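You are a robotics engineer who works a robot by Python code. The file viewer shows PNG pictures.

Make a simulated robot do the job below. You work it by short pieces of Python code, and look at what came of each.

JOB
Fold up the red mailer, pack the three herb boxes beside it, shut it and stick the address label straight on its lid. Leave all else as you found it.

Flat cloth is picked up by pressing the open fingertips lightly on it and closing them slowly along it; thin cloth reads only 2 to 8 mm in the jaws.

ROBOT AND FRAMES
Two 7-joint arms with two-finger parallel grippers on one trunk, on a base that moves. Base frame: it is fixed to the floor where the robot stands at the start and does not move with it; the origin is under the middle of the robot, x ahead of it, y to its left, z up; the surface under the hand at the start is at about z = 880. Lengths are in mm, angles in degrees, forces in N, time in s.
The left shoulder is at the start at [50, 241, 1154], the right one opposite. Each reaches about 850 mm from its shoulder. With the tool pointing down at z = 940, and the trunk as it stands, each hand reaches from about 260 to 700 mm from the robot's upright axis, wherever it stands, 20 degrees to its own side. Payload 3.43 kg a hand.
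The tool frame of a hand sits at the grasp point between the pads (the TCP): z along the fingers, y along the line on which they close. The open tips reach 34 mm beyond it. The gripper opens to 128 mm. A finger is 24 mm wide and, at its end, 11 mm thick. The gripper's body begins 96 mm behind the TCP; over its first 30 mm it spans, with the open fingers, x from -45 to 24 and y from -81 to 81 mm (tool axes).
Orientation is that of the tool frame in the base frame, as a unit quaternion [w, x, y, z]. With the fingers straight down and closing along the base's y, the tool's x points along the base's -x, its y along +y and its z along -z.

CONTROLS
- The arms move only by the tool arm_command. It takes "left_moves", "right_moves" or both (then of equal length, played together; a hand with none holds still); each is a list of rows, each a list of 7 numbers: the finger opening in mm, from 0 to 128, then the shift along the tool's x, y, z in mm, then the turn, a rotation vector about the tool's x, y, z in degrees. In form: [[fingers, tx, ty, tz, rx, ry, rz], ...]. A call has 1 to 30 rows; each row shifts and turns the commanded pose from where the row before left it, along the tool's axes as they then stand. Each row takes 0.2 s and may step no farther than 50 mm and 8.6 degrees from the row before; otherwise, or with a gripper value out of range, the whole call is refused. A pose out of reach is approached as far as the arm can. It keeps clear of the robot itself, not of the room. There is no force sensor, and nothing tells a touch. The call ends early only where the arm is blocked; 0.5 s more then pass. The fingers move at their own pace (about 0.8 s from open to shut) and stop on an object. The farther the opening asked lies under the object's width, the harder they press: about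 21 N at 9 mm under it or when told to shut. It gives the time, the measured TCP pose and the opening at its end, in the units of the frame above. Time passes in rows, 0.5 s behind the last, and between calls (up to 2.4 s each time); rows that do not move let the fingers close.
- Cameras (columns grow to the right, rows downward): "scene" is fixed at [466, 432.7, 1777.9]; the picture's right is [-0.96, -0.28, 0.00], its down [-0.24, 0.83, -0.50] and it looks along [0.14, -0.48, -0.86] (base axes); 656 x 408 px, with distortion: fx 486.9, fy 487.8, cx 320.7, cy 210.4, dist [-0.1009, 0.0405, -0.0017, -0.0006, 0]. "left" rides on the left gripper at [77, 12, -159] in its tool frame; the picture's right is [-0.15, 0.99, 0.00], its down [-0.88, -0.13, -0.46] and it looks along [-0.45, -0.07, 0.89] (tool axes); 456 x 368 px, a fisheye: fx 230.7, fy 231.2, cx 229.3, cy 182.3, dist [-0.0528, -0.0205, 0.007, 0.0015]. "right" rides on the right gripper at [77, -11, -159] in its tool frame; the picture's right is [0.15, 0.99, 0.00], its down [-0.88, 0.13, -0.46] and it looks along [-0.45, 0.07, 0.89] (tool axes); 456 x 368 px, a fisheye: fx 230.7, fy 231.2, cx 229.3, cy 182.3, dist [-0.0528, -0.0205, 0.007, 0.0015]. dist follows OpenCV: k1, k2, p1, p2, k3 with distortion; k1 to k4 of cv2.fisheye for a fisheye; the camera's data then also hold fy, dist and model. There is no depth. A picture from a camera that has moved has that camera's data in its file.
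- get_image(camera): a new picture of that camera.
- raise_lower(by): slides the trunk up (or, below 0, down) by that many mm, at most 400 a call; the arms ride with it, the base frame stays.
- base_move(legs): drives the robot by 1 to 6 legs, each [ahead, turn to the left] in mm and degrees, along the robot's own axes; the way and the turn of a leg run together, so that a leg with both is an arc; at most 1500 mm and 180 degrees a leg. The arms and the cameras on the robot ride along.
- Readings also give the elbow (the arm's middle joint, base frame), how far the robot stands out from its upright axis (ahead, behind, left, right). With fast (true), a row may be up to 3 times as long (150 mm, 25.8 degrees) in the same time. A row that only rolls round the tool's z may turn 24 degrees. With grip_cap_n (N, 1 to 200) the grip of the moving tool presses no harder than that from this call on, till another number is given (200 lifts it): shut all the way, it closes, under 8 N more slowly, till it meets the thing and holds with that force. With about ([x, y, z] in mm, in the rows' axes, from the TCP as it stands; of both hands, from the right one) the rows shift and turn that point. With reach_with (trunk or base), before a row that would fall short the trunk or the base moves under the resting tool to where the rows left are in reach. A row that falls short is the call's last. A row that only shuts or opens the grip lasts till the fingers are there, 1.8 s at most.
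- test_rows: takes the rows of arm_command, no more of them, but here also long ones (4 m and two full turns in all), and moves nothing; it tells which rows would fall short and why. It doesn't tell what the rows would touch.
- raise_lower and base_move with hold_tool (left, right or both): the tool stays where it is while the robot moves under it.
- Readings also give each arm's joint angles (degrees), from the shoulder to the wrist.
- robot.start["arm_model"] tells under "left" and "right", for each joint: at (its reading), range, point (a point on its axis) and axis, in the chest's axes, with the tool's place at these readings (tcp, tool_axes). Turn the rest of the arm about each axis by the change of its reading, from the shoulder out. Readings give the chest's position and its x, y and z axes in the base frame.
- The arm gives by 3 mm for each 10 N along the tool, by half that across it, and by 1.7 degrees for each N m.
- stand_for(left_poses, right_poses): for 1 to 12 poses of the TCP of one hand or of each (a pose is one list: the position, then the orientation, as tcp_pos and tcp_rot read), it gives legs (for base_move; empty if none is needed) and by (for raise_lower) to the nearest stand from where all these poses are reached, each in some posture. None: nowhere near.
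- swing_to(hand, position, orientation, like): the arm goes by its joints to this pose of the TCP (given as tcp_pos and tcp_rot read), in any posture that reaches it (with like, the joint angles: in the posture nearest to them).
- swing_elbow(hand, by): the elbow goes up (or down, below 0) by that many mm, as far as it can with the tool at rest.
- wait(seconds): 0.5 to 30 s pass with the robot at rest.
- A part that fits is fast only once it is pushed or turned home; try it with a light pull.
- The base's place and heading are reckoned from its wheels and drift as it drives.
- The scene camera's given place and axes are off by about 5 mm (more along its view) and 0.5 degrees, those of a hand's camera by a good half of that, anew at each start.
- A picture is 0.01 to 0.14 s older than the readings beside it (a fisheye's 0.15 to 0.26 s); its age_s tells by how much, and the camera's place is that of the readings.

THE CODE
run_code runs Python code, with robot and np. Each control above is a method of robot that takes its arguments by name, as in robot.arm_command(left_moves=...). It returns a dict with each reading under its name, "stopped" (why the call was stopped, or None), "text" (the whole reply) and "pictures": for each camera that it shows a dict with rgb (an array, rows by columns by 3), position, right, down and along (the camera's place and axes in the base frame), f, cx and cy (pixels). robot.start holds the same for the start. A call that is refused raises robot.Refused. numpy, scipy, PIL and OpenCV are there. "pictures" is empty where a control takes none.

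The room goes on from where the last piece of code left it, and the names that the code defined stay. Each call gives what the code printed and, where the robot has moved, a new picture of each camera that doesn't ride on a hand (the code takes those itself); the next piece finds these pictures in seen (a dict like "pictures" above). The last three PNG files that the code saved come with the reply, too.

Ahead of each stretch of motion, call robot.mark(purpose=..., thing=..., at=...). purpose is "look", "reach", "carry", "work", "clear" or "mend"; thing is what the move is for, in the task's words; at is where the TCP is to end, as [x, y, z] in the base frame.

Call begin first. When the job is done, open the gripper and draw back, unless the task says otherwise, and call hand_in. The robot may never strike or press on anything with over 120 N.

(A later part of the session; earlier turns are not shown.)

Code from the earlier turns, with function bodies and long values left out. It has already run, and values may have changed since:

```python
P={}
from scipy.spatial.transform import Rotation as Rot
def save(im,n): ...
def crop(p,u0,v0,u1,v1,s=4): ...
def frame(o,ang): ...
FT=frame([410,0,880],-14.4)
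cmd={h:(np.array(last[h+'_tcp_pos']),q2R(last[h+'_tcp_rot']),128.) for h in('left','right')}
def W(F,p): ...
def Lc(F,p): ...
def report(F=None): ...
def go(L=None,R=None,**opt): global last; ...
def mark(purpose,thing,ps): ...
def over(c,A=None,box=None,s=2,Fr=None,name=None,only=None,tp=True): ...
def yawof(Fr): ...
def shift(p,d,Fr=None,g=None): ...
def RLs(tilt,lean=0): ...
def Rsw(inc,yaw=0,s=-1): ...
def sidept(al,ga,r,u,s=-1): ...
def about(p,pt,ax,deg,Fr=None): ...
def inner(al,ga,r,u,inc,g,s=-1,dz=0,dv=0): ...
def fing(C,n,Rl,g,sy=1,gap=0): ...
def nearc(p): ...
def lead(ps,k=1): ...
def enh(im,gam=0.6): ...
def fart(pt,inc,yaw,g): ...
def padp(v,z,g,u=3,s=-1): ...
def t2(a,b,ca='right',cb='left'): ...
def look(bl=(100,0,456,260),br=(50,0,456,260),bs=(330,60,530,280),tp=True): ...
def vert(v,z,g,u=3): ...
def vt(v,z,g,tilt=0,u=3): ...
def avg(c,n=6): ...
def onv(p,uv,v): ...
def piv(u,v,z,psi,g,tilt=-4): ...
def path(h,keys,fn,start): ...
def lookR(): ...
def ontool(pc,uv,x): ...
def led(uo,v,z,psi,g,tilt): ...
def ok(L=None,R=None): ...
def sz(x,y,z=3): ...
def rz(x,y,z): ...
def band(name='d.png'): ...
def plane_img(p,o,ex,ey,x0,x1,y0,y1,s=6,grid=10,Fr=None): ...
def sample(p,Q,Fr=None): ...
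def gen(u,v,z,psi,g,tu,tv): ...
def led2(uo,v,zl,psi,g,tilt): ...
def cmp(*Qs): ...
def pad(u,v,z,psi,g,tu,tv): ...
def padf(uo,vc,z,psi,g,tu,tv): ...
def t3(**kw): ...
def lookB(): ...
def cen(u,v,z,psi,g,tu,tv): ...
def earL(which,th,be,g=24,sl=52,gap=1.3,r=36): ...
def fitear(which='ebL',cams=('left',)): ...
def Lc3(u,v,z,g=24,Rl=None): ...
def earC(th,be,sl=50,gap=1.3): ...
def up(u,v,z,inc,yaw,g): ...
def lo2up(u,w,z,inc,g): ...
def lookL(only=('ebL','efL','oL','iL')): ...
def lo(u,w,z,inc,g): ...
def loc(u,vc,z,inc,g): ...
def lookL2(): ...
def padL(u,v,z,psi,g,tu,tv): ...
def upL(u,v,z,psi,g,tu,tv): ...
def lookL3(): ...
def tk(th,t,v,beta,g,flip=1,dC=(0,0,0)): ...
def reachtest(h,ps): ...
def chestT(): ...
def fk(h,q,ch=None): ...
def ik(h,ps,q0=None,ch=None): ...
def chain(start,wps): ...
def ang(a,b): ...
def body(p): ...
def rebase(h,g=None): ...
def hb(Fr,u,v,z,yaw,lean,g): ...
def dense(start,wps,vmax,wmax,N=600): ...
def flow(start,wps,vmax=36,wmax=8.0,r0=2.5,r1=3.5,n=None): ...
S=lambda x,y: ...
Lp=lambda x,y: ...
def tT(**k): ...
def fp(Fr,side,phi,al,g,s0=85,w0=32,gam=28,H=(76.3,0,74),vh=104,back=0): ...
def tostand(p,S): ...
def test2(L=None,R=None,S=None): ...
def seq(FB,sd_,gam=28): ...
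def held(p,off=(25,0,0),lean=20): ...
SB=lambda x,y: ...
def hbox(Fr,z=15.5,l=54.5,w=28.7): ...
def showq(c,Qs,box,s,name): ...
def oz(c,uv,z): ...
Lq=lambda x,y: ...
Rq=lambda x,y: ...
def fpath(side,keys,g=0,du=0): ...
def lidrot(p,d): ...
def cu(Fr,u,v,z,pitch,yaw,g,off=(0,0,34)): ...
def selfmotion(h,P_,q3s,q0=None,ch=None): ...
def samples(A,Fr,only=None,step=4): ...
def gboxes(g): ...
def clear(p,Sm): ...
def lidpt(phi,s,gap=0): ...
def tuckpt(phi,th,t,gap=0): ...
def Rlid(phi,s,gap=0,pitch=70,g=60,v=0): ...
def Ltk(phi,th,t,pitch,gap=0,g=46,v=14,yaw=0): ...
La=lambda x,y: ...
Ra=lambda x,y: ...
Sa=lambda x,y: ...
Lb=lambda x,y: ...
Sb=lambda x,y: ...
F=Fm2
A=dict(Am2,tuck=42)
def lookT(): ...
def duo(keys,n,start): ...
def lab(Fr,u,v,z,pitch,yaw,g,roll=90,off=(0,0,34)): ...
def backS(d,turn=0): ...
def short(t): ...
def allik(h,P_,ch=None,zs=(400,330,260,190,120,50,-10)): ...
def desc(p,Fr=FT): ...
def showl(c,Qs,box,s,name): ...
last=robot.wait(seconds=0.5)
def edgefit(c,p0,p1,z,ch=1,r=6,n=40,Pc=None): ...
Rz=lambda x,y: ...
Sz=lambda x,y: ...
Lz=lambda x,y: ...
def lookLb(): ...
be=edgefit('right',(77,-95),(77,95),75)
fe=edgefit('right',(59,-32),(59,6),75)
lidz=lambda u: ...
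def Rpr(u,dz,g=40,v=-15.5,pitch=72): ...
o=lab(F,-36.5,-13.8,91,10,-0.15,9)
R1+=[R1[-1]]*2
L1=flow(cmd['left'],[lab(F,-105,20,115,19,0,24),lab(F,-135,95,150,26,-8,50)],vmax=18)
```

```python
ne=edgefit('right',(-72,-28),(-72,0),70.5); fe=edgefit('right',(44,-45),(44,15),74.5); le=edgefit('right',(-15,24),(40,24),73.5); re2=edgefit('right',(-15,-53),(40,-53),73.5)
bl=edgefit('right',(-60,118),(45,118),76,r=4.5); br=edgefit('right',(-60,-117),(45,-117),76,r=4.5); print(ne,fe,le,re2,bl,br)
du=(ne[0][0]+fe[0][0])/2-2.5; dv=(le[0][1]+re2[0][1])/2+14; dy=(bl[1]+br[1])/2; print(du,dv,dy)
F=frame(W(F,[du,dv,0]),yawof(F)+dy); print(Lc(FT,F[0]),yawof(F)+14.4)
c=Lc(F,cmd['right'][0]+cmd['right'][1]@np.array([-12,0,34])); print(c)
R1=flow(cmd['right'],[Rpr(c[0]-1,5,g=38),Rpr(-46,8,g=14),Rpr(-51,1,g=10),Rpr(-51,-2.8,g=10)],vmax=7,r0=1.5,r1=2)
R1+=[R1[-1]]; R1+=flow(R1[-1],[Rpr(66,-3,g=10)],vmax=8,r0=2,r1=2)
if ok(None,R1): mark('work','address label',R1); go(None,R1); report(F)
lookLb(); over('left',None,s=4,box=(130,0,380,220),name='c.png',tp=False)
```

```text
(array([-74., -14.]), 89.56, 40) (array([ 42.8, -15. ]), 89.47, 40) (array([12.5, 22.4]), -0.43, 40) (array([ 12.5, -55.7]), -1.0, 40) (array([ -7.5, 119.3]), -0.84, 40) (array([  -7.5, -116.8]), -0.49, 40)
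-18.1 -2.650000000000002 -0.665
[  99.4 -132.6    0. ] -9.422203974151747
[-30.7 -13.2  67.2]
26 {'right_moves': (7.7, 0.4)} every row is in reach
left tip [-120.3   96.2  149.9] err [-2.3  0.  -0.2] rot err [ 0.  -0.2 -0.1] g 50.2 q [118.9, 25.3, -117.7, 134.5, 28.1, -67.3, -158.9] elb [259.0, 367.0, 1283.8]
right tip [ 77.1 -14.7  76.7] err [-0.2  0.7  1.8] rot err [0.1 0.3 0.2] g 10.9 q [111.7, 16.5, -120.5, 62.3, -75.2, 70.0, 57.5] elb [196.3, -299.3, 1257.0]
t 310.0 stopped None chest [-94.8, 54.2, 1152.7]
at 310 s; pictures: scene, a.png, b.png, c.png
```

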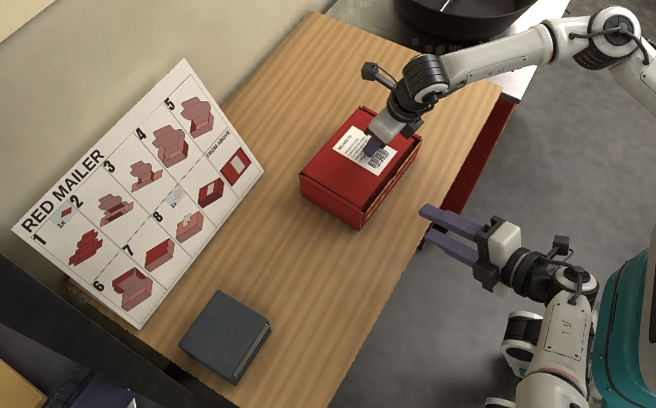

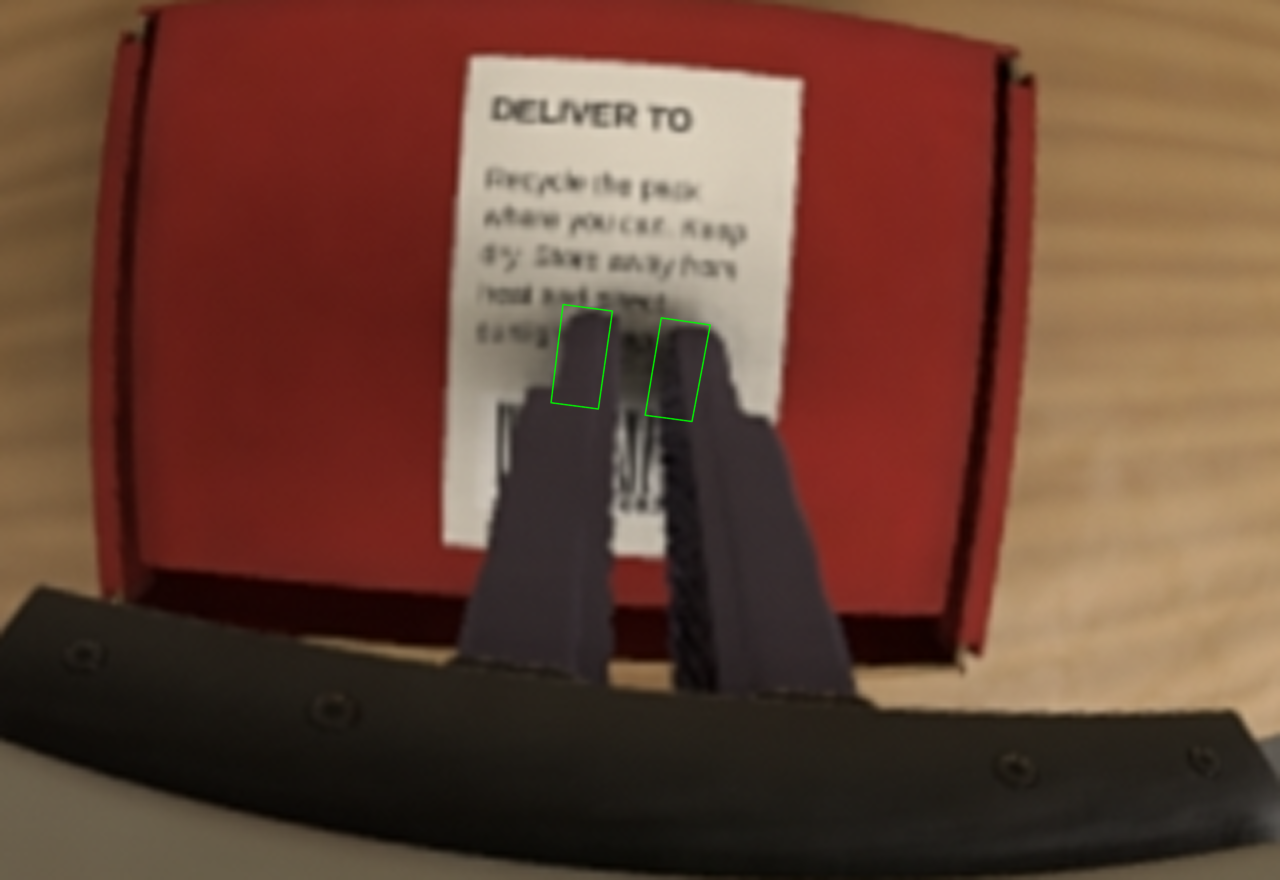

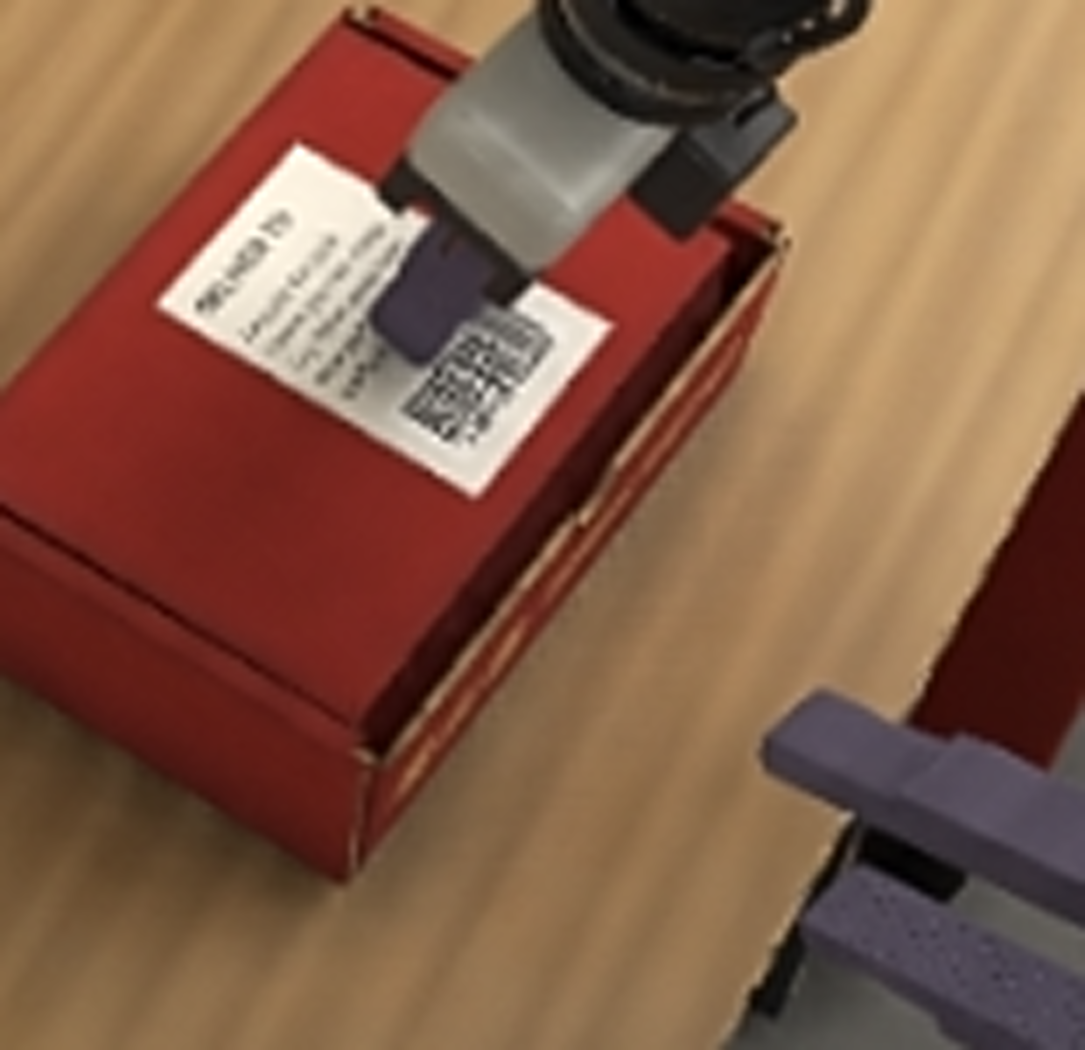

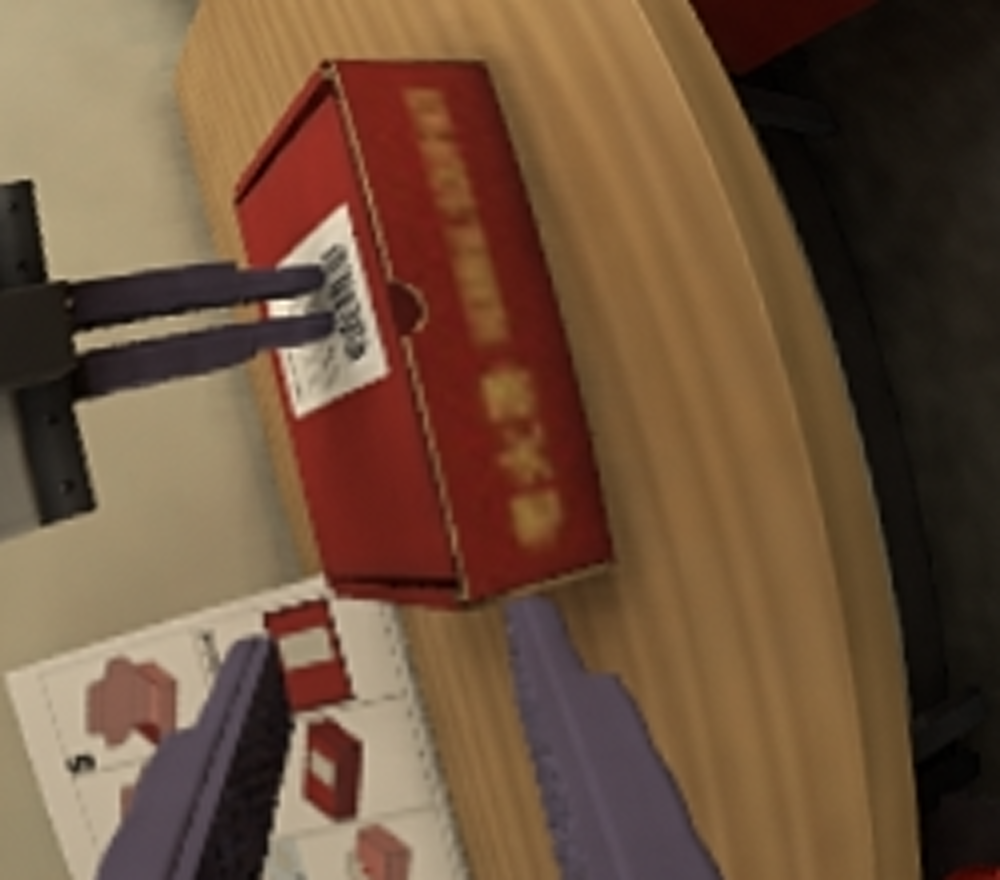

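```python
print(A)
print(F, FT)
report(F)
```

```text
{'f': np.float64(87.84242016365621), 'b': 89, 'efR': 90, 'efL': 90, 'lid': 91, 'ebR': 90, 'ebL': 90, 'oR': 90, 'iR': 180, 'oL': 90, 'iL': 180, 'tuck': 90, 'flL': 90, 'flR': 90}
(array([ 473.4, -153.1,  880. ]), array([[ 0.9,  0.4,  0. ],
       [-0.4,  0.9,  0. ],
       [ 0. ,  0. ,  1. ]])) (array([410.,   0., 880.]), array([[ 1. ,  0.2,  0. ],
       [-0.2,  1. ,  0. ],
       [ 0. ,  0. ,  1. ]]))
left tip [-120.3   96.2  149.9] err [-2.3  0.  -0.2] rot err [ 0.  -0.2 -0.1] g 50.2 q [118.9, 25.3, -117.7, 134.5, 28.1, -67.3, -158.9] elb [259.0, 367.0, 1283.8]
right tip [ 77.1 -14.7  76.7] err [-0.2  0.7  1.8] rot err [0.1 0.3 0.2] g 10.9 q [111.7, 16.5, -120.5, 62.3, -75.2, 70.0, 57.5] elb [196.3, -299.3, 1257.0]
t 310.0 stopped None chest [-94.8, 54.2, 1152.7]
at 310 s; pictures: none, as the robot has not moved
```

```python
Ps=avg('scene',8); Pl=avg('left',6); Pr=avg('right',6)
print(type(Ps), Ps.keys() if hasattr(Ps,'keys') else None)
from PIL import Image
def up(im,s): 
    return np.array(Image.fromarray(np.clip(im,0,255).astype(np.uint8)).resize((int(im.shape[1]*s),int(im.shape[0]*s)),Image.LANCZOS))
Image.fromarray(up(Ps['rgb'],2)).save('s.png')
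Image.fromarray(up(Pl['rgb'],2.5)).save('l.png')
Image.fromarray(up(Pr['rgb'],2.5)).save('r.png')
```

```text
<class 'dict'> dict_keys(['position', 'right', 'down', 'along', 'f', 'cx', 'cy', 'fy', 'dist', 'model', 'age_s', 'rgb'])
at 310 s; pictures: s.png, l.png, r.png
```

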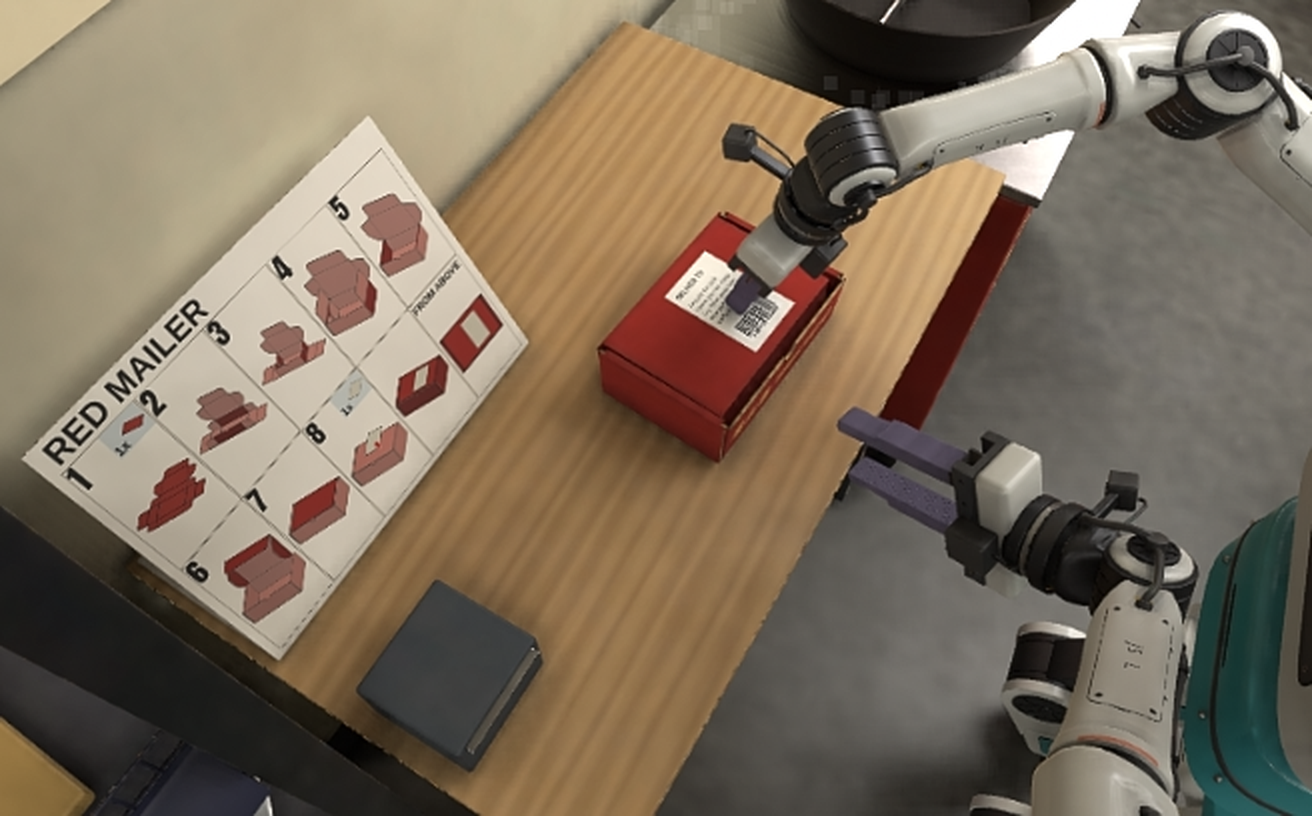

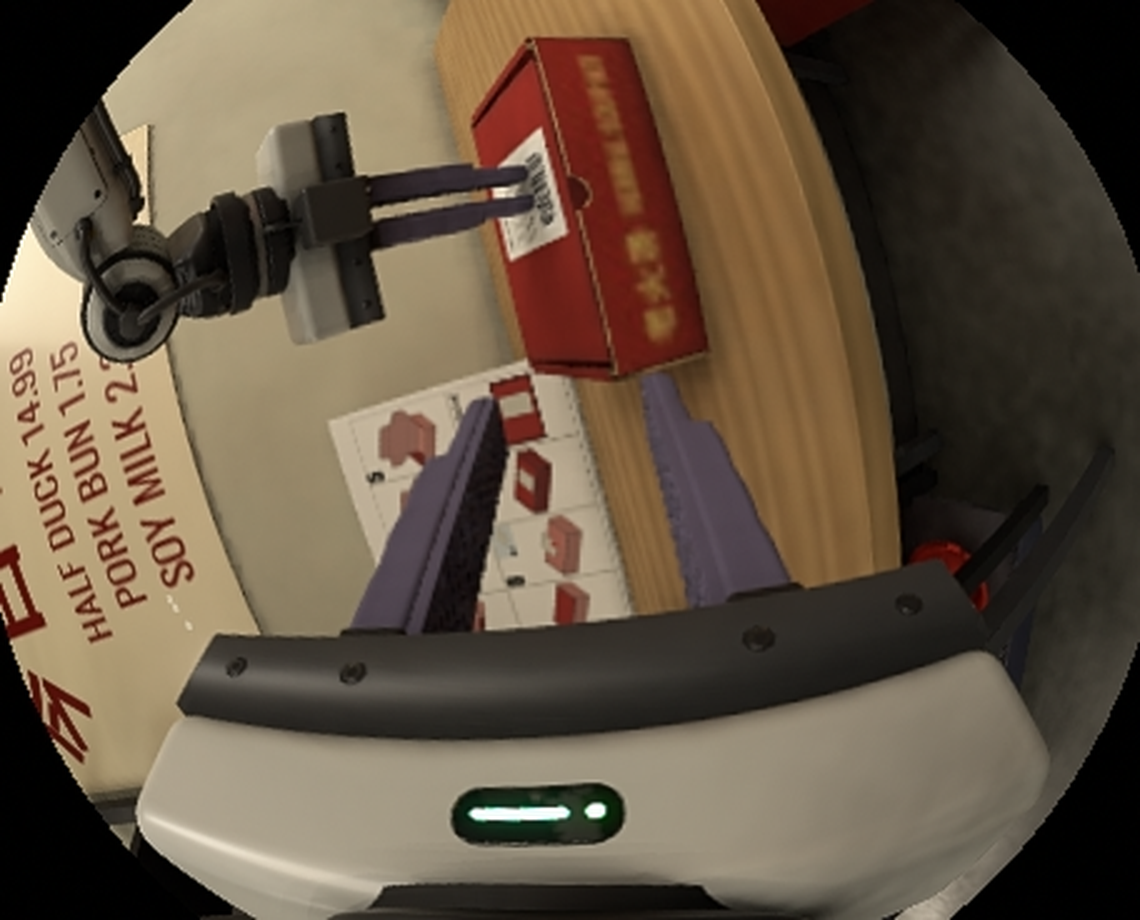

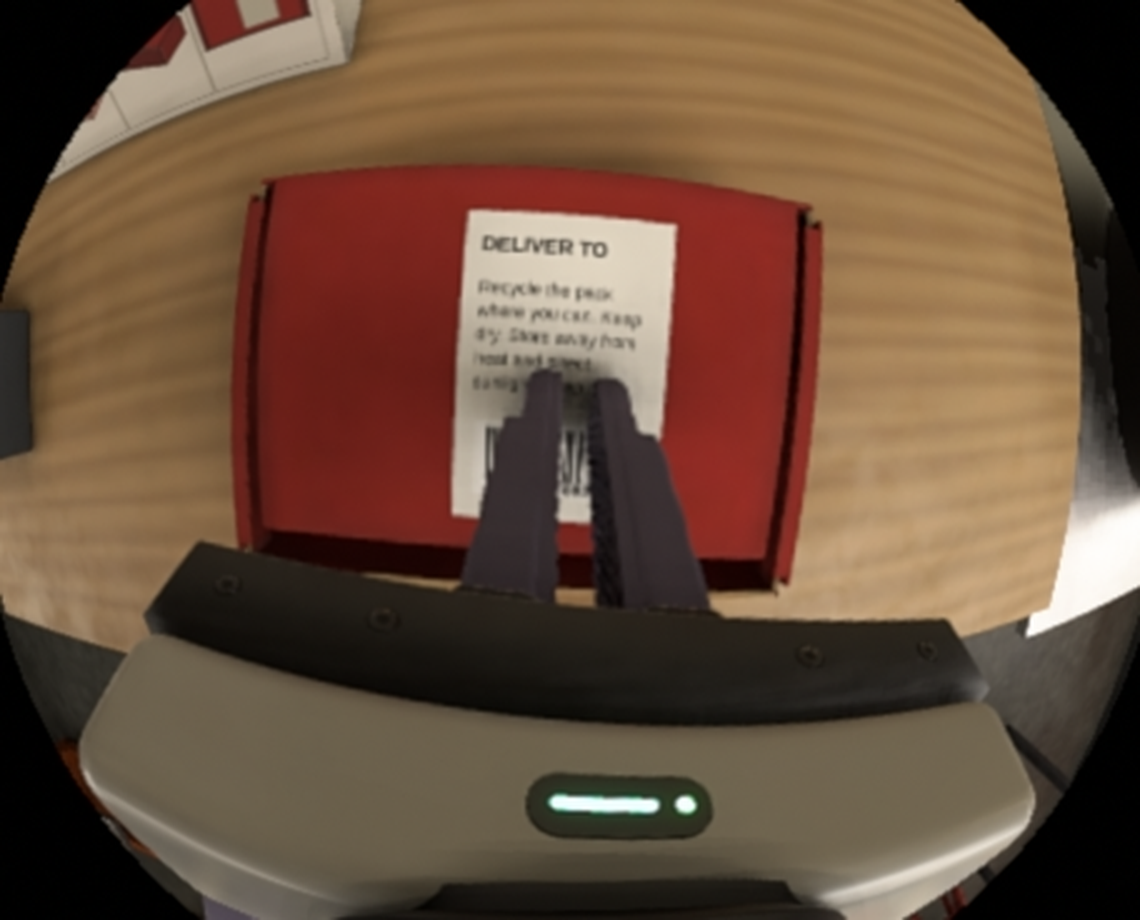

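```python
import types
P['right']=Pr; P['scene']=Ps; P['left']=Pl
im=enh(crop(Pr,80,55,345,250,5),0.6); save(im,'r.png')
im=enh(crop(Ps,285,95,435,240,7),0.7); save(im,'s.png')
im=enh(crop(Pl,180,5,295,160,7),0.7); save(im,'l.png')
```

```text
at 310 s; pictures: r.png, s.png, l.png
```

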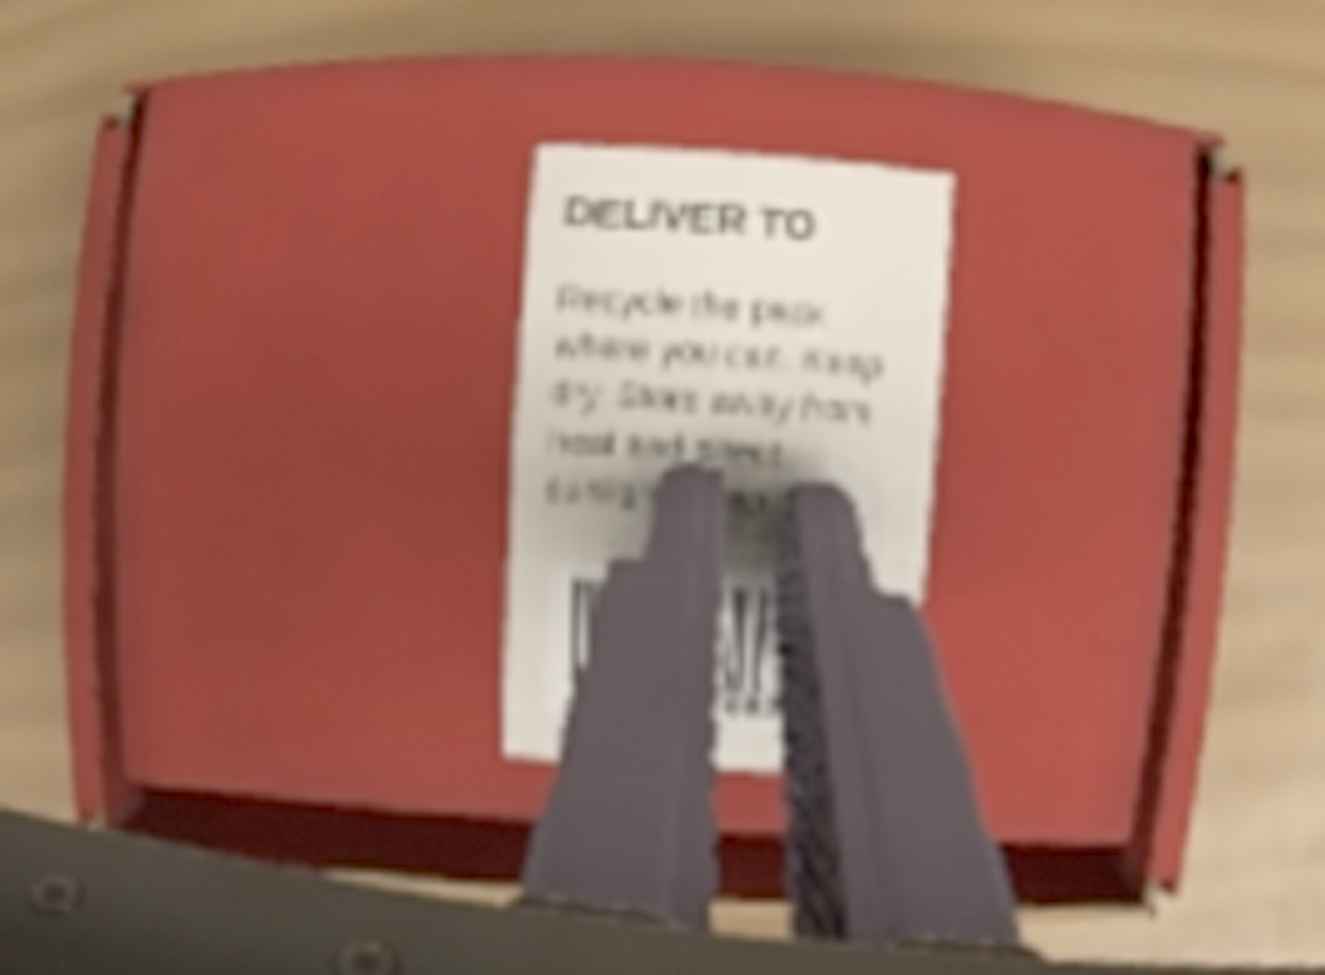

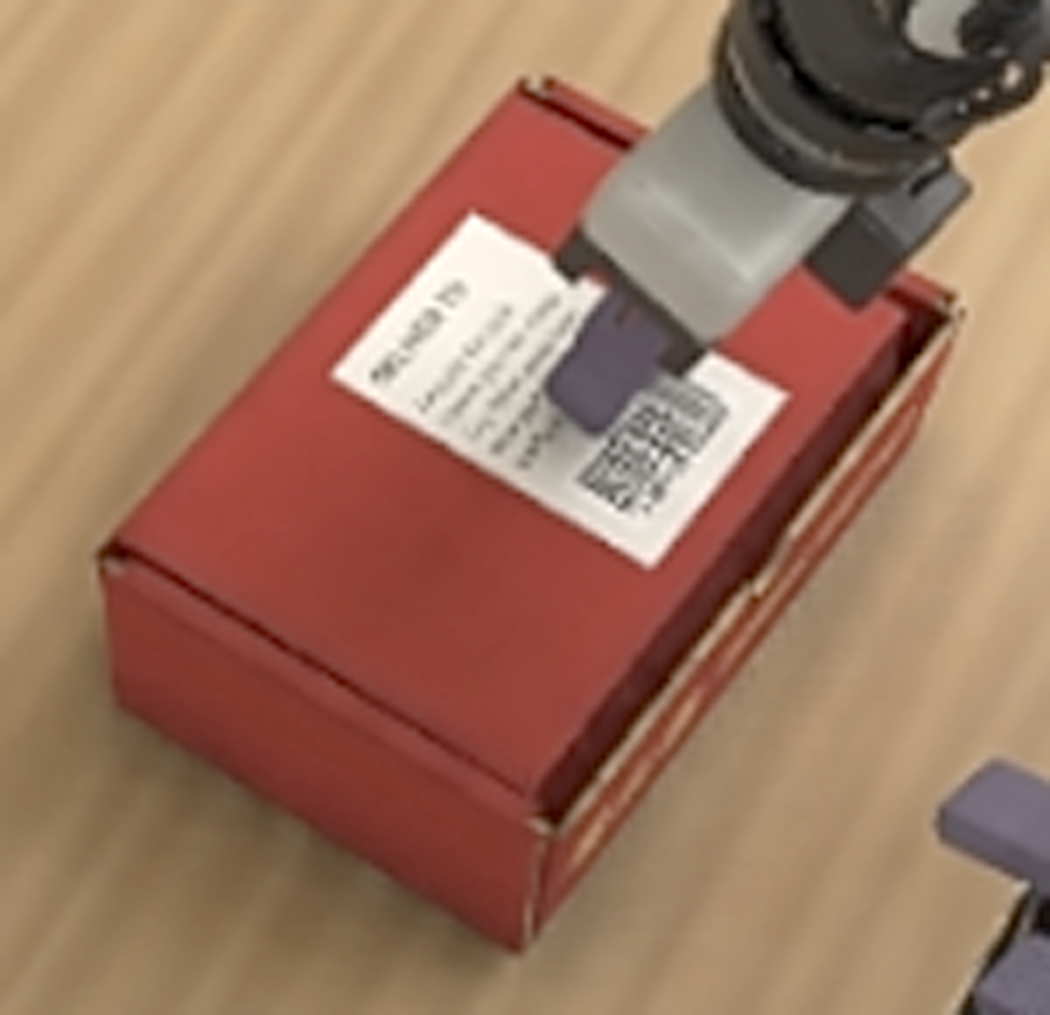

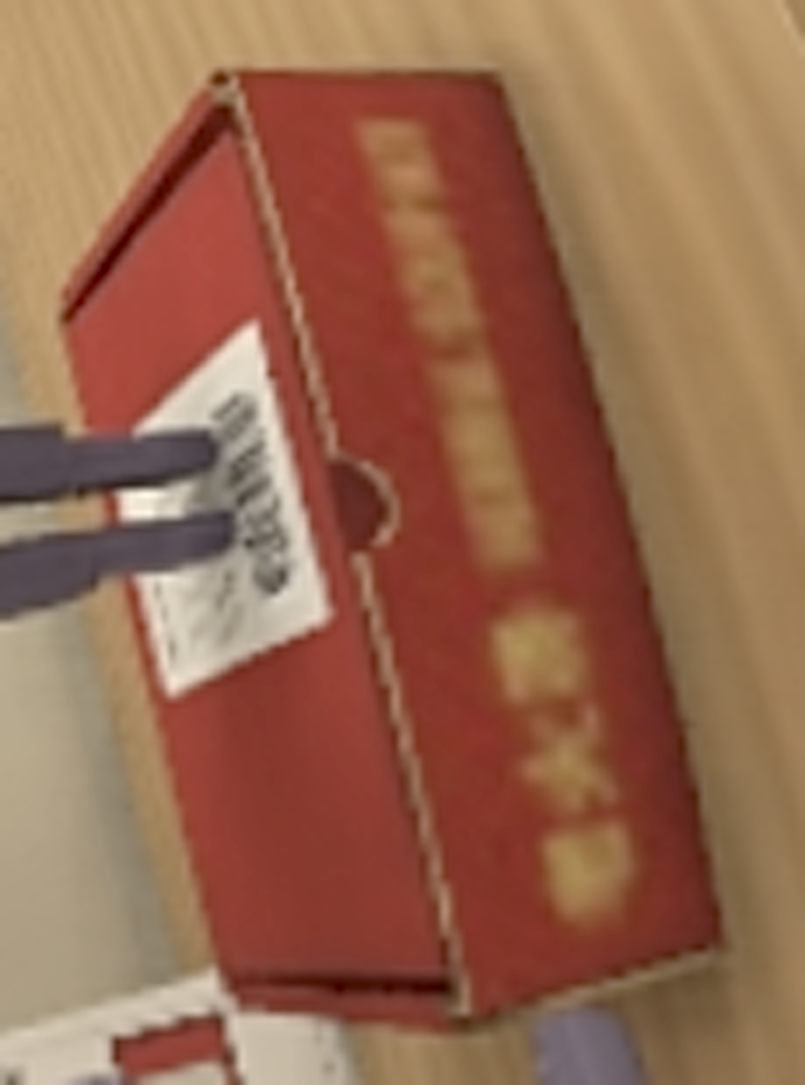

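```python
pts={'LWrear':((100.6,79),76),'RWrear':((328.6,90),76),'LWfront':((96.4,219),76),'RWfront':((315.4,233),76),'BL':((105,73),75),'BR':((324.4,82),75),'lidFL':((107,212),70),'lidFR':((305.6,224),70),'FWR':((310,236),74)}
Q={k:oz('right',*v) for k,v in pts.items()}
for k,v in Q.items(): print(k,v)
c=(Q['LWrear']+Q['RWrear']+Q['LWfront']+Q['RWfront'])/4
d=(Q['LWrear']-Q['RWrear']+Q['LWfront']-Q['RWfront'])/2
yw=np.degrees(np.arctan2(-d[0],d[1])); print(c,yw)
Fold=F
ang=np.degrees(np.arctan2(F[1][1,0],F[1][0,0]))
Fn=frame(W(F,[c[0],c[1],0]),ang+yw)
print('T',Lc(FT,Fn[0]),ang+yw+14.4)
for k,v in Q.items(): print(k,np.round(Lc(Fn,W(F,v)),1))
report(Fn)
```

```text
LWrear [147.2 128.6  76. ]
RWrear [ 165.1 -105.2   76. ]
LWfront [ -0.9 116.8  76. ]
RWfront [  17.  -116.8   76. ]
BL [154.2 125.2  75. ]
BR [ 172.9 -100.2   75. ]
lidFL [  7.5 105.5  70. ]
lidFR [  24.1 -105.4   70. ]
FWR [  12.4 -112.3   74. ]
[82.1  5.8 76. ] 4.379956736714094
T [ 181.4 -140.2    0. ] -5.042247237437655
LWrear [ 74.3 117.4  76. ]
RWrear [  74.3 -117.1   76. ]
LWfront [-74.3 117.   76. ]
RWfront [ -74.3 -117.3   76. ]
BL [ 81.  113.5  75. ]
BR [  82.4 -112.7   75. ]
lidFL [-66.8 105.1  70. ]
lidFR [ -66.3 -106.5   70. ]
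FWR [ -78.5 -112.5   74. ]
left tip [-194.9  105.6  149.9] err [-2.3  0.2 -0.2] rot err [ 0.  -0.2 -0.1] g 50.2 q [118.9, 25.3, -117.7, 134.5, 28.1, -67.3, -158.9] elb [259.0, 367.0, 1283.8]
right tip [ -6.6 -20.1  76.7] err [-0.1  0.7  1.8] rot err [0.1 0.3 0.2] g 10.9 q [111.7, 16.5, -120.5, 62.3, -75.2, 70.0, 57.5] elb [196.3, -299.3, 1257.0]
t 310.0 stopped None chest [-94.8, 54.2, 1152.7]
at 310 s; pictures: none, as the robot has not moved
```

```python
F=Fn
c0=cmd['right']
p1=shift(c0,[-1,0,-2.7],F)
p2=shift(c0,[-16,0,-2.9],F)
R=flow(c0,[p1,p2],vmax=5,r0=1.5,r1=1.5)
print(len(R),[np.round(Lc(F,r[0]),1) for r in R] if False else '')
print(ok(None,R))
mark('mend','lid of the red mailer',R)
go(None,R)
report(F)
P['right']=avg('right',6); P['scene']=avg('scene',6); P['left']=avg('left',6)
save(enh(crop(P['right'],80,55,345,250,5),0.6),'r.png')
save(enh(crop(P['scene'],285,95,445,250,7),0.7),'s.png')
save(enh(crop(P['left'],180,5,305,170,7),0.7),'l.png')
```

```text
Traceback (most recent call last):
  File "code195", line 6, in <module>
    R=flow(c0,[p1,p2],vmax=5,r0=1.5,r1=1.5)
  File "code132", line 13, in flow
    Y,s=dense(start,wps,vmax,wmax); n=n or int(np.ceil(s[-1]+(r0+r1)/2))
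        ~~~~~^^^^^^^^^^^^^^^^^^^^^
  File "code132", line 2, in dense
    Ps=[start]+list(wps); d=[max(np.linalg.norm(b[0]-a[0])/vmax,ang(a,b)/wmax,abs(b[2]-a[2])/25,0.3) for a,b in zip(Ps,Ps[1:])]
                                                                ~~~^^^^^
TypeError: 'numpy.float64' object is not callable
at 310 s; pictures: none, as the robot has not moved
```

```python
print([type(x) for x in cmd['right']])
import builtins
used=set()
for n,f in list(globals().items()):
    if isinstance(f,types.FunctionType) and f.__code__.co_filename.startswith('code'):
        def names(co):
            s=set(co.co_names)
            for k in co.co_consts:
                if isinstance(k,types.CodeType): s|=names(k)
            return s
        for nm in ['ang','c','d','Q','pts','up','yw','Ps','Pl','Pr','im','c0','p1','p2','Fn','Fold','R']:
            if nm in names(f.__code__): used.add((n,nm))
print(used)
```

```text
[<class 'numpy.ndarray'>, <class 'numpy.ndarray'>, <class 'float'>]
{('ontool', 'R'), ('dense', 'ang')}
at 310 s; pictures: none, as the robot has not moved
```

```python
def ang(a,b): return float(np.degrees(np.linalg.norm(Rot.from_matrix(a[1].T@b[1]).as_rotvec())))
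c0=cmd['right']
p1=shift(c0,[-1,0,-2.7],F)
p2=shift(c0,[-16,0,-2.9],F)
Rr=flow(c0,[p1,p2],vmax=5,r0=1.5,r1=1.5)
print([np.round(Lc(F,r[0]),1) for r in Rr])
if ok(None,Rr):
    mark('mend','lid of the red mailer',Rr)
    go(None,Rr)
report(F)
P['right']=avg('right',6); P['scene']=avg('scene',6); P['left']=avg('left',6)
save(enh(crop(P['right'],80,55,345,250,5),0.6),'r.png')
save(enh(crop(P['scene'],285,95,445,250,7),0.7),'s.png')
save(enh(crop(P['left'],180,5,305,170,7),0.7),'l.png')
```

```text
[array([-17.2, -20.1, 105.7]), array([-20. , -20.1, 104.5]), array([-23.8, -20.1, 104.4]), array([-27.6, -20.1, 104.4]), array([-31.2, -20.1, 104.4]), array([-32.8, -20.1, 104.4])]
6 {'right_moves': (3.8, 0.0)} every row is in reach
left tip [-194.8  105.6  149.7] err [-2.2  0.2 -0.4] rot err [ 0.  -0.2 -0.1] g 50.2 q [118.7, 25.3, -117.9, 134.5, 27.8, -67.3, -158.8] elb [258.5, 370.7, 1282.1]
right tip [-20.5 -20.   77. ] err [1.5 0.7 4.8] rot err [ 0.2 -0.5  0.1] g 10.8 q [114.1, 17.9, -122.4, 68.5, -75.5, 67.9, 61.6] elb [189.6, -305.3, 1265.5]
t 311.5 stopped None chest [-92.8, 55.4, 1154.6]
at 312 s; pictures: scene, r.png, s.png, l.png
```

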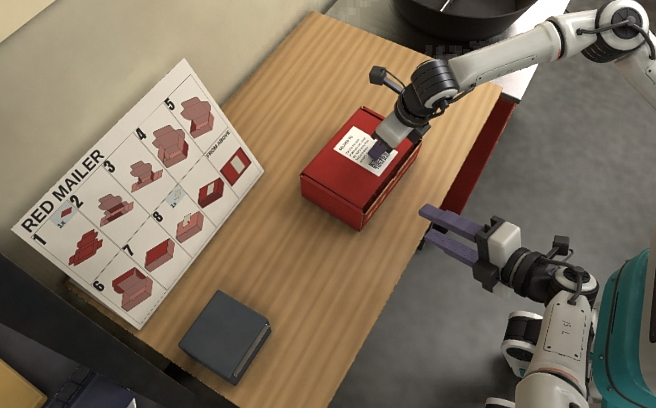

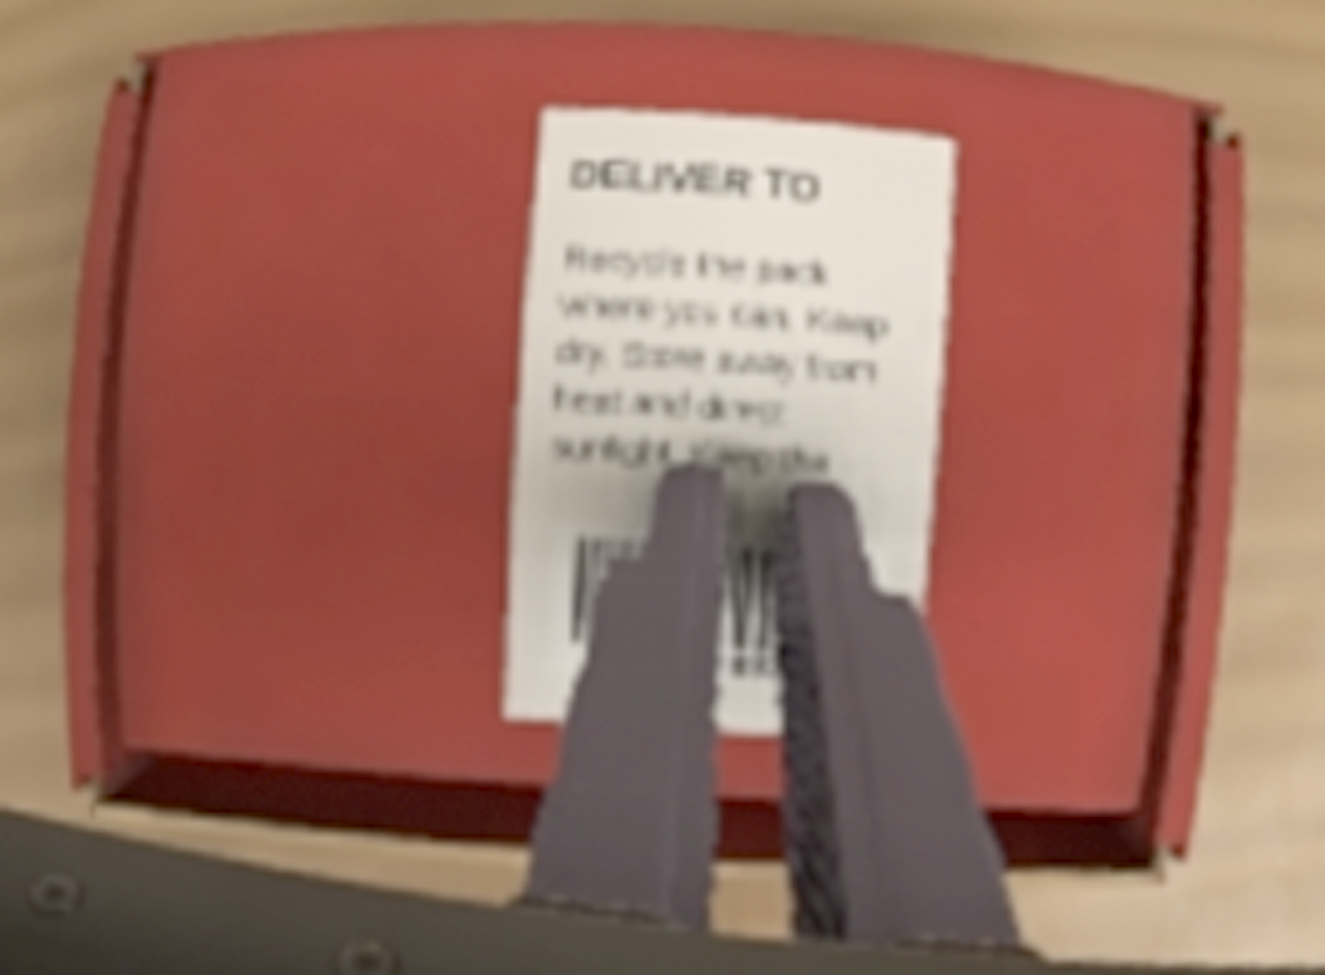

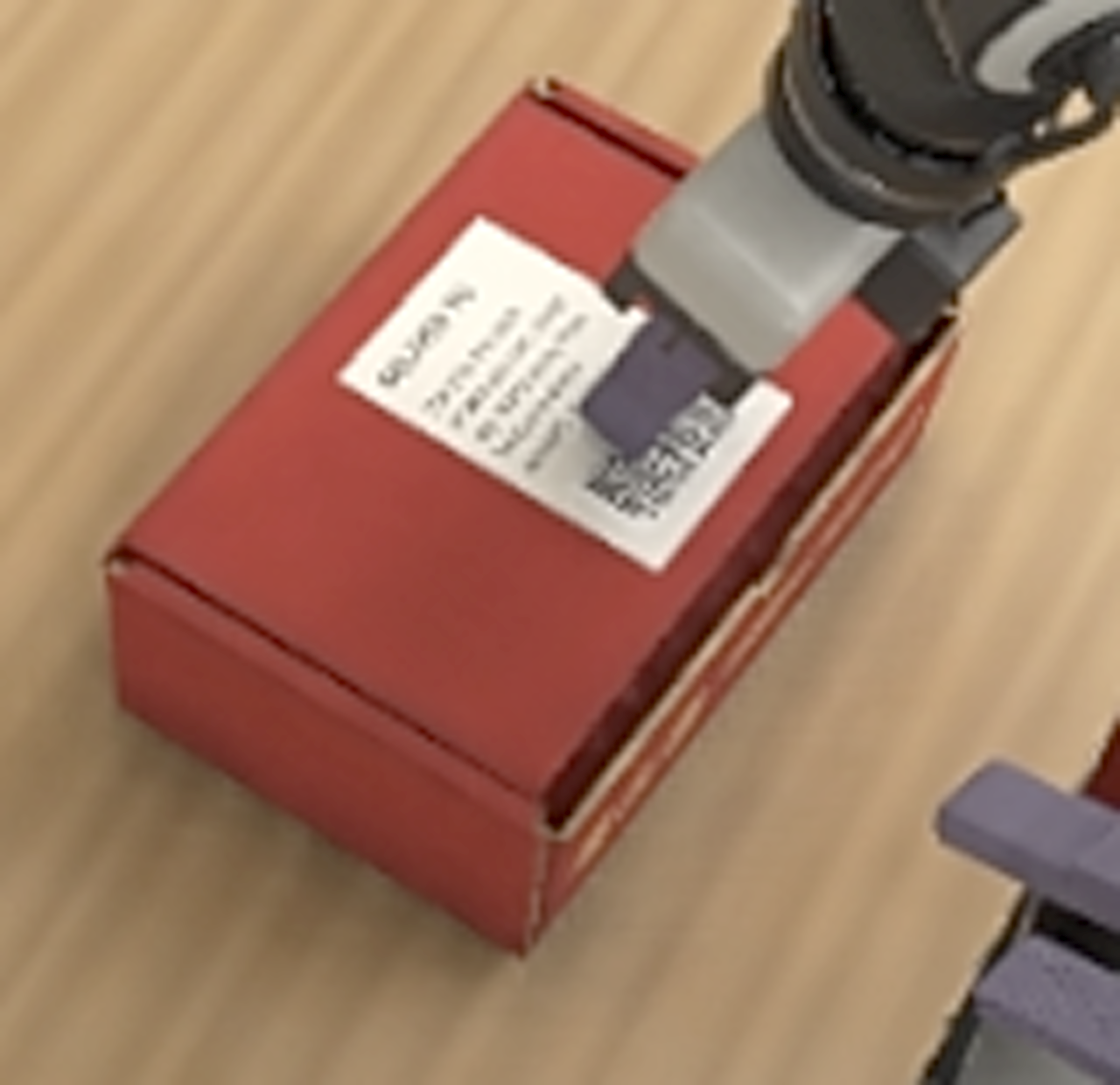

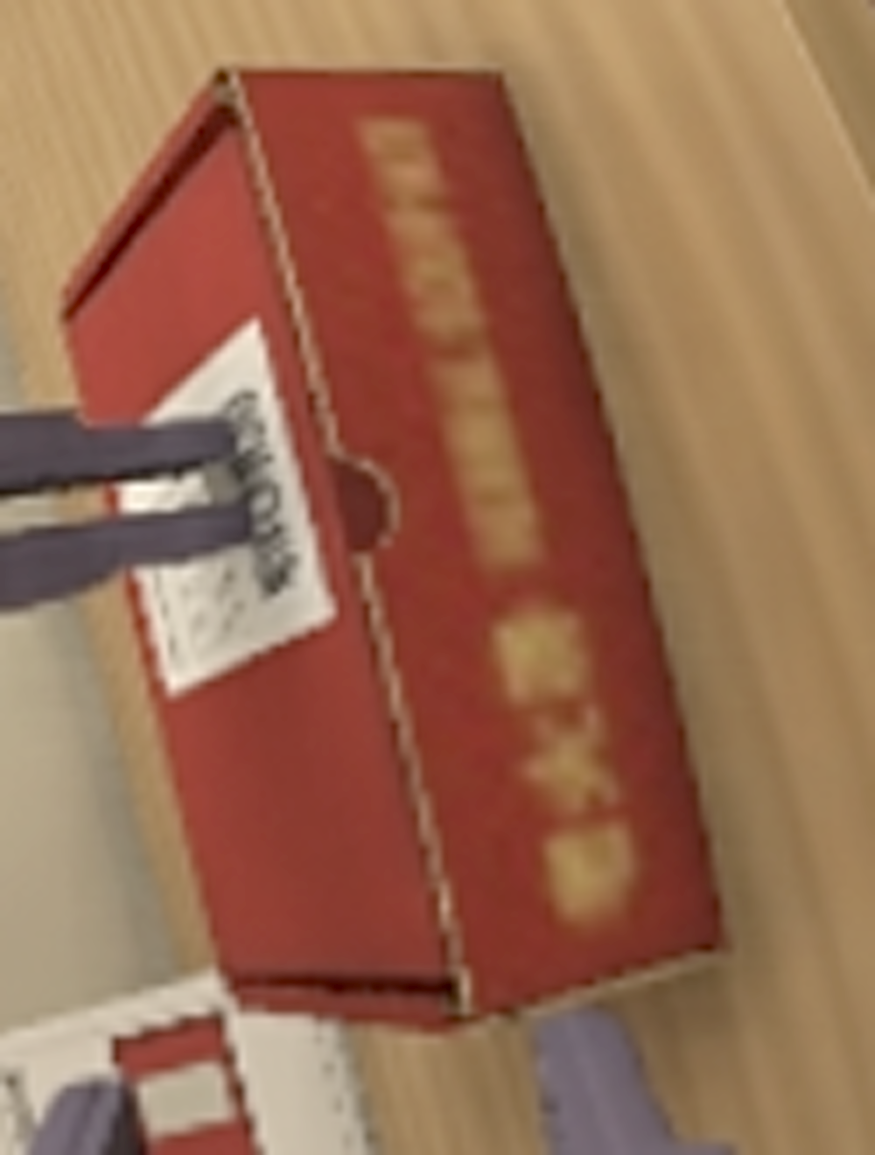

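```python
print({k:v for k,v in last.items() if k not in('pictures','text')}.keys())
for pitch in (80,72,65,58):
    for v in (0,-20):
        tgt=cu(F,90,v,75,pitch,0,80,(-12,0,18))
        mid=cu(F,40,v,110,pitch,0,50,(-12,0,18))
        print(pitch,v,test2(None,[shift(cmd['right'],[0,0,20]),mid,tgt])[:230])
for pitch,yaw in ((26,-8),(26,-15),(26,0),(35,-10),(20,-15)):
    for v in (30,10):
        tgt=lab(F,-82,v,50,pitch,yaw,0)
        print('L',pitch,yaw,v,test2([lab(F,-120,v+15,75,pitch,yaw,10),tgt],None)[:230])
```

```text
dict_keys(['stopped', 'time_s', 'left_tcp_pos', 'left_tcp_rot', 'left_gripper_width', 'left_joint angles', 'left_elbow', 'right_tcp_pos', 'right_tcp_rot', 'right_gripper_width', 'right_joint angles', 'right_elbow', "right joints allow a turn about the tool's z of", 'trunk travel left (down, up)', 'robot x, y, heading', 'stands out', 'chest position', 'chest axes'])
80 0 right hand would fall short: row 2, 3 (row 2: the arm is stretched; short by 23.0 mm and 2.0 degrees; no clear posture reaches the last pose from here; it does with the base 200.0 mm ahead and 0.0 to the left; with reach_with the 
80 -20 right hand would fall short: row 2, 3 (row 2: the arm is stretched; short by 18.0 mm and 2.0 degrees; no clear posture reaches the last pose from here; it does with the base 200.0 mm ahead and 0.0 to the left; with reach_with the 
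72 0 right hand would fall short: row 3 (row 3: the arm is stretched; short by 55.0 mm and 0.0 degrees; no clear posture reaches the last pose from here; it does with the base 100.0 mm ahead and 0.0 to the left; it does with the tool t
72 -20 right hand would fall short: row 3 (row 3: joint 4 at its end (1 is at the shoulder); short by 45.0 mm and 0.0 degrees; no clear posture reaches the last pose from here; it does with the base 100.0 mm ahead and 0.0 to the left; it
65 0 right hand would fall short: row 3 (row 3: the arm is stretched; short by 15.0 mm and 0.0 degrees; no clear posture reaches the last pose from here; it does with the base 100.0 mm ahead and 0.0 to the left; it does with the tool t
65 -20 right hand would fall short: row 3 (row 3: the arm is stretched; short by 6.0 mm and 0.0 degrees; no clear posture reaches the last pose from here; it does with the base 100.0 mm ahead and 0.0 to the left; it does with the tool tu
58 0 every row is in reach
58 -20 every row is in reach
L 26 -8 30 every row is in reach
L 26 -8 10 every row is in reach
L 26 -15 30 every row is in reach
L 26 -15 10 every row is in reach
L 26 0 30 every row is in reach
L 26 0 10 every row is in reach
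L 35 -10 30 every row is in reach
L 35 -10 10 every row is in reach
L 20 -15 30 every row is in reach
L 20 -15 10 every row is in reach
at 312 s; pictures: scene
```

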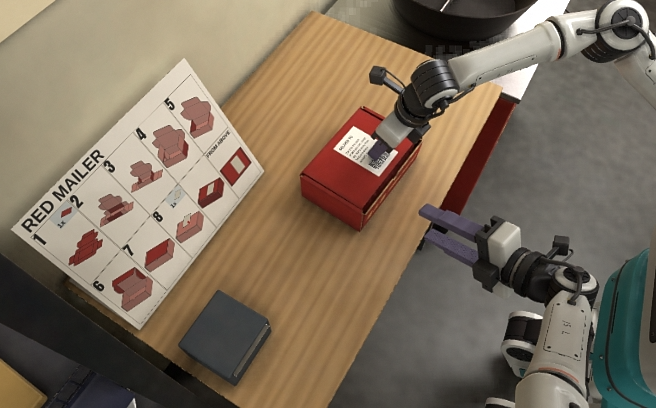

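```python
rebase('left')
offc=(-12,0,34)
c0=cmd['right']
Rw=[shift(c0,[0,0,14],g=14),cu(F,25,-18,100,65,0,45,offc),cu(F,84,-18,92,58,0,76,offc),cu(F,95.5,-18,61.4,58,0,80,offc)]
Lw=[lab(F,-135,35,85,26,-3,15),lab(F,-98,-3,46,26,0,0),lab(F,-85.5,-5,42,26,0,0)]
n=max(len(flow(c0,Rw,vmax=24)),len(flow(cmd['left'],Lw,vmax=24)))
Rr=flow(c0,Rw,vmax=24,n=n); Lr=flow(cmd['left'],Lw,vmax=24,n=n)
for r,l in zip(Rr,Lr): print(np.round(Lc(F,r[0]+r[1]@np.array(offc)),1),round(r[2]),np.round(Lc(F,l[0]+l[1]@np.array([0,0,34])),1),round(l[2]))
if ok(Lr,Rr):
    mark('mend','back wall and lid of the red mailer',Rr)
    go(Lr,Rr)
report(F)
P['right']=avg('right',6); P['scene']=avg('scene',6); P['left']=avg('left',6)
save(enh(crop(P['right'],0,0,456,368,2.5),0.6),'r.png') if False else save(enh(crop(P['right'],60,60,400,300,4),0.6),'r.png')
save(enh(crop(P['scene'],275,85,455,260,6),0.7),'s.png')
save(enh(crop(P['left'],100,0,380,300,4),0.7),'l.png')
```

```text
[-33.7 -20.1  72.9] 11 [-192.1  102.1  146.7] 48
[-33.2 -20.   84.4] 15 [-185.1   93.4  139.1] 43
[-17.8 -19.5  93.1] 25 [-174.6   80.6  127.7] 37
[  0.6 -18.8  97.5] 34 [-163.8   67.7  115.9] 30
[ 19.3 -18.2  99.8] 42 [-152.7   54.9  104. ] 24
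[ 38.2 -17.8  99.7] 52 [-141.5   42.3   92. ] 18
[ 57.2 -17.8  98.1] 62 [-130.5   29.7   79.8] 13
[ 75.8 -18.   95. ] 72 [-120.2   17.    67. ] 7
[ 89.3 -18.   85.2] 78 [-109.3    5.    54.7] 2
[ 93.6 -18.   72.7] 80 [-98.4  -2.8  46.2] 0
[ 95.1 -18.   64.6] 80 [-89.3  -4.7  43. ] 0
[ 95.5 -18.   61.4] 80 [-85.5  -5.   42. ] 0
12 {'left_moves': (21.1, 1.8), 'right_moves': (17.5, 2.7)} every row is in reach
left tip [-85.3  -5.1  42.7] err [ 0.3 -0.2  0.8] rot err [0.1 0.1 0.2] g 0.1 q [98.6, -9.4, -119.4, 90.5, 29.7, -71.8, -154.4] elb [276.6, 183.5, 1191.7]
right tip [106.1 -17.7  67.1] err [ 0.5  0.1 -0.6] rot err [0.3 0.1 0.1] g 82.2 q [102.5, 9.1, -121.2, 40.5, -81.8, 57.1, 45.5] elb [223.5, -263.6, 1211.4]
t 314.7 stopped None chest [-92.5, 55.2, 1154.6]
at 315 s; pictures: scene, r.png, s.png, l.png
```

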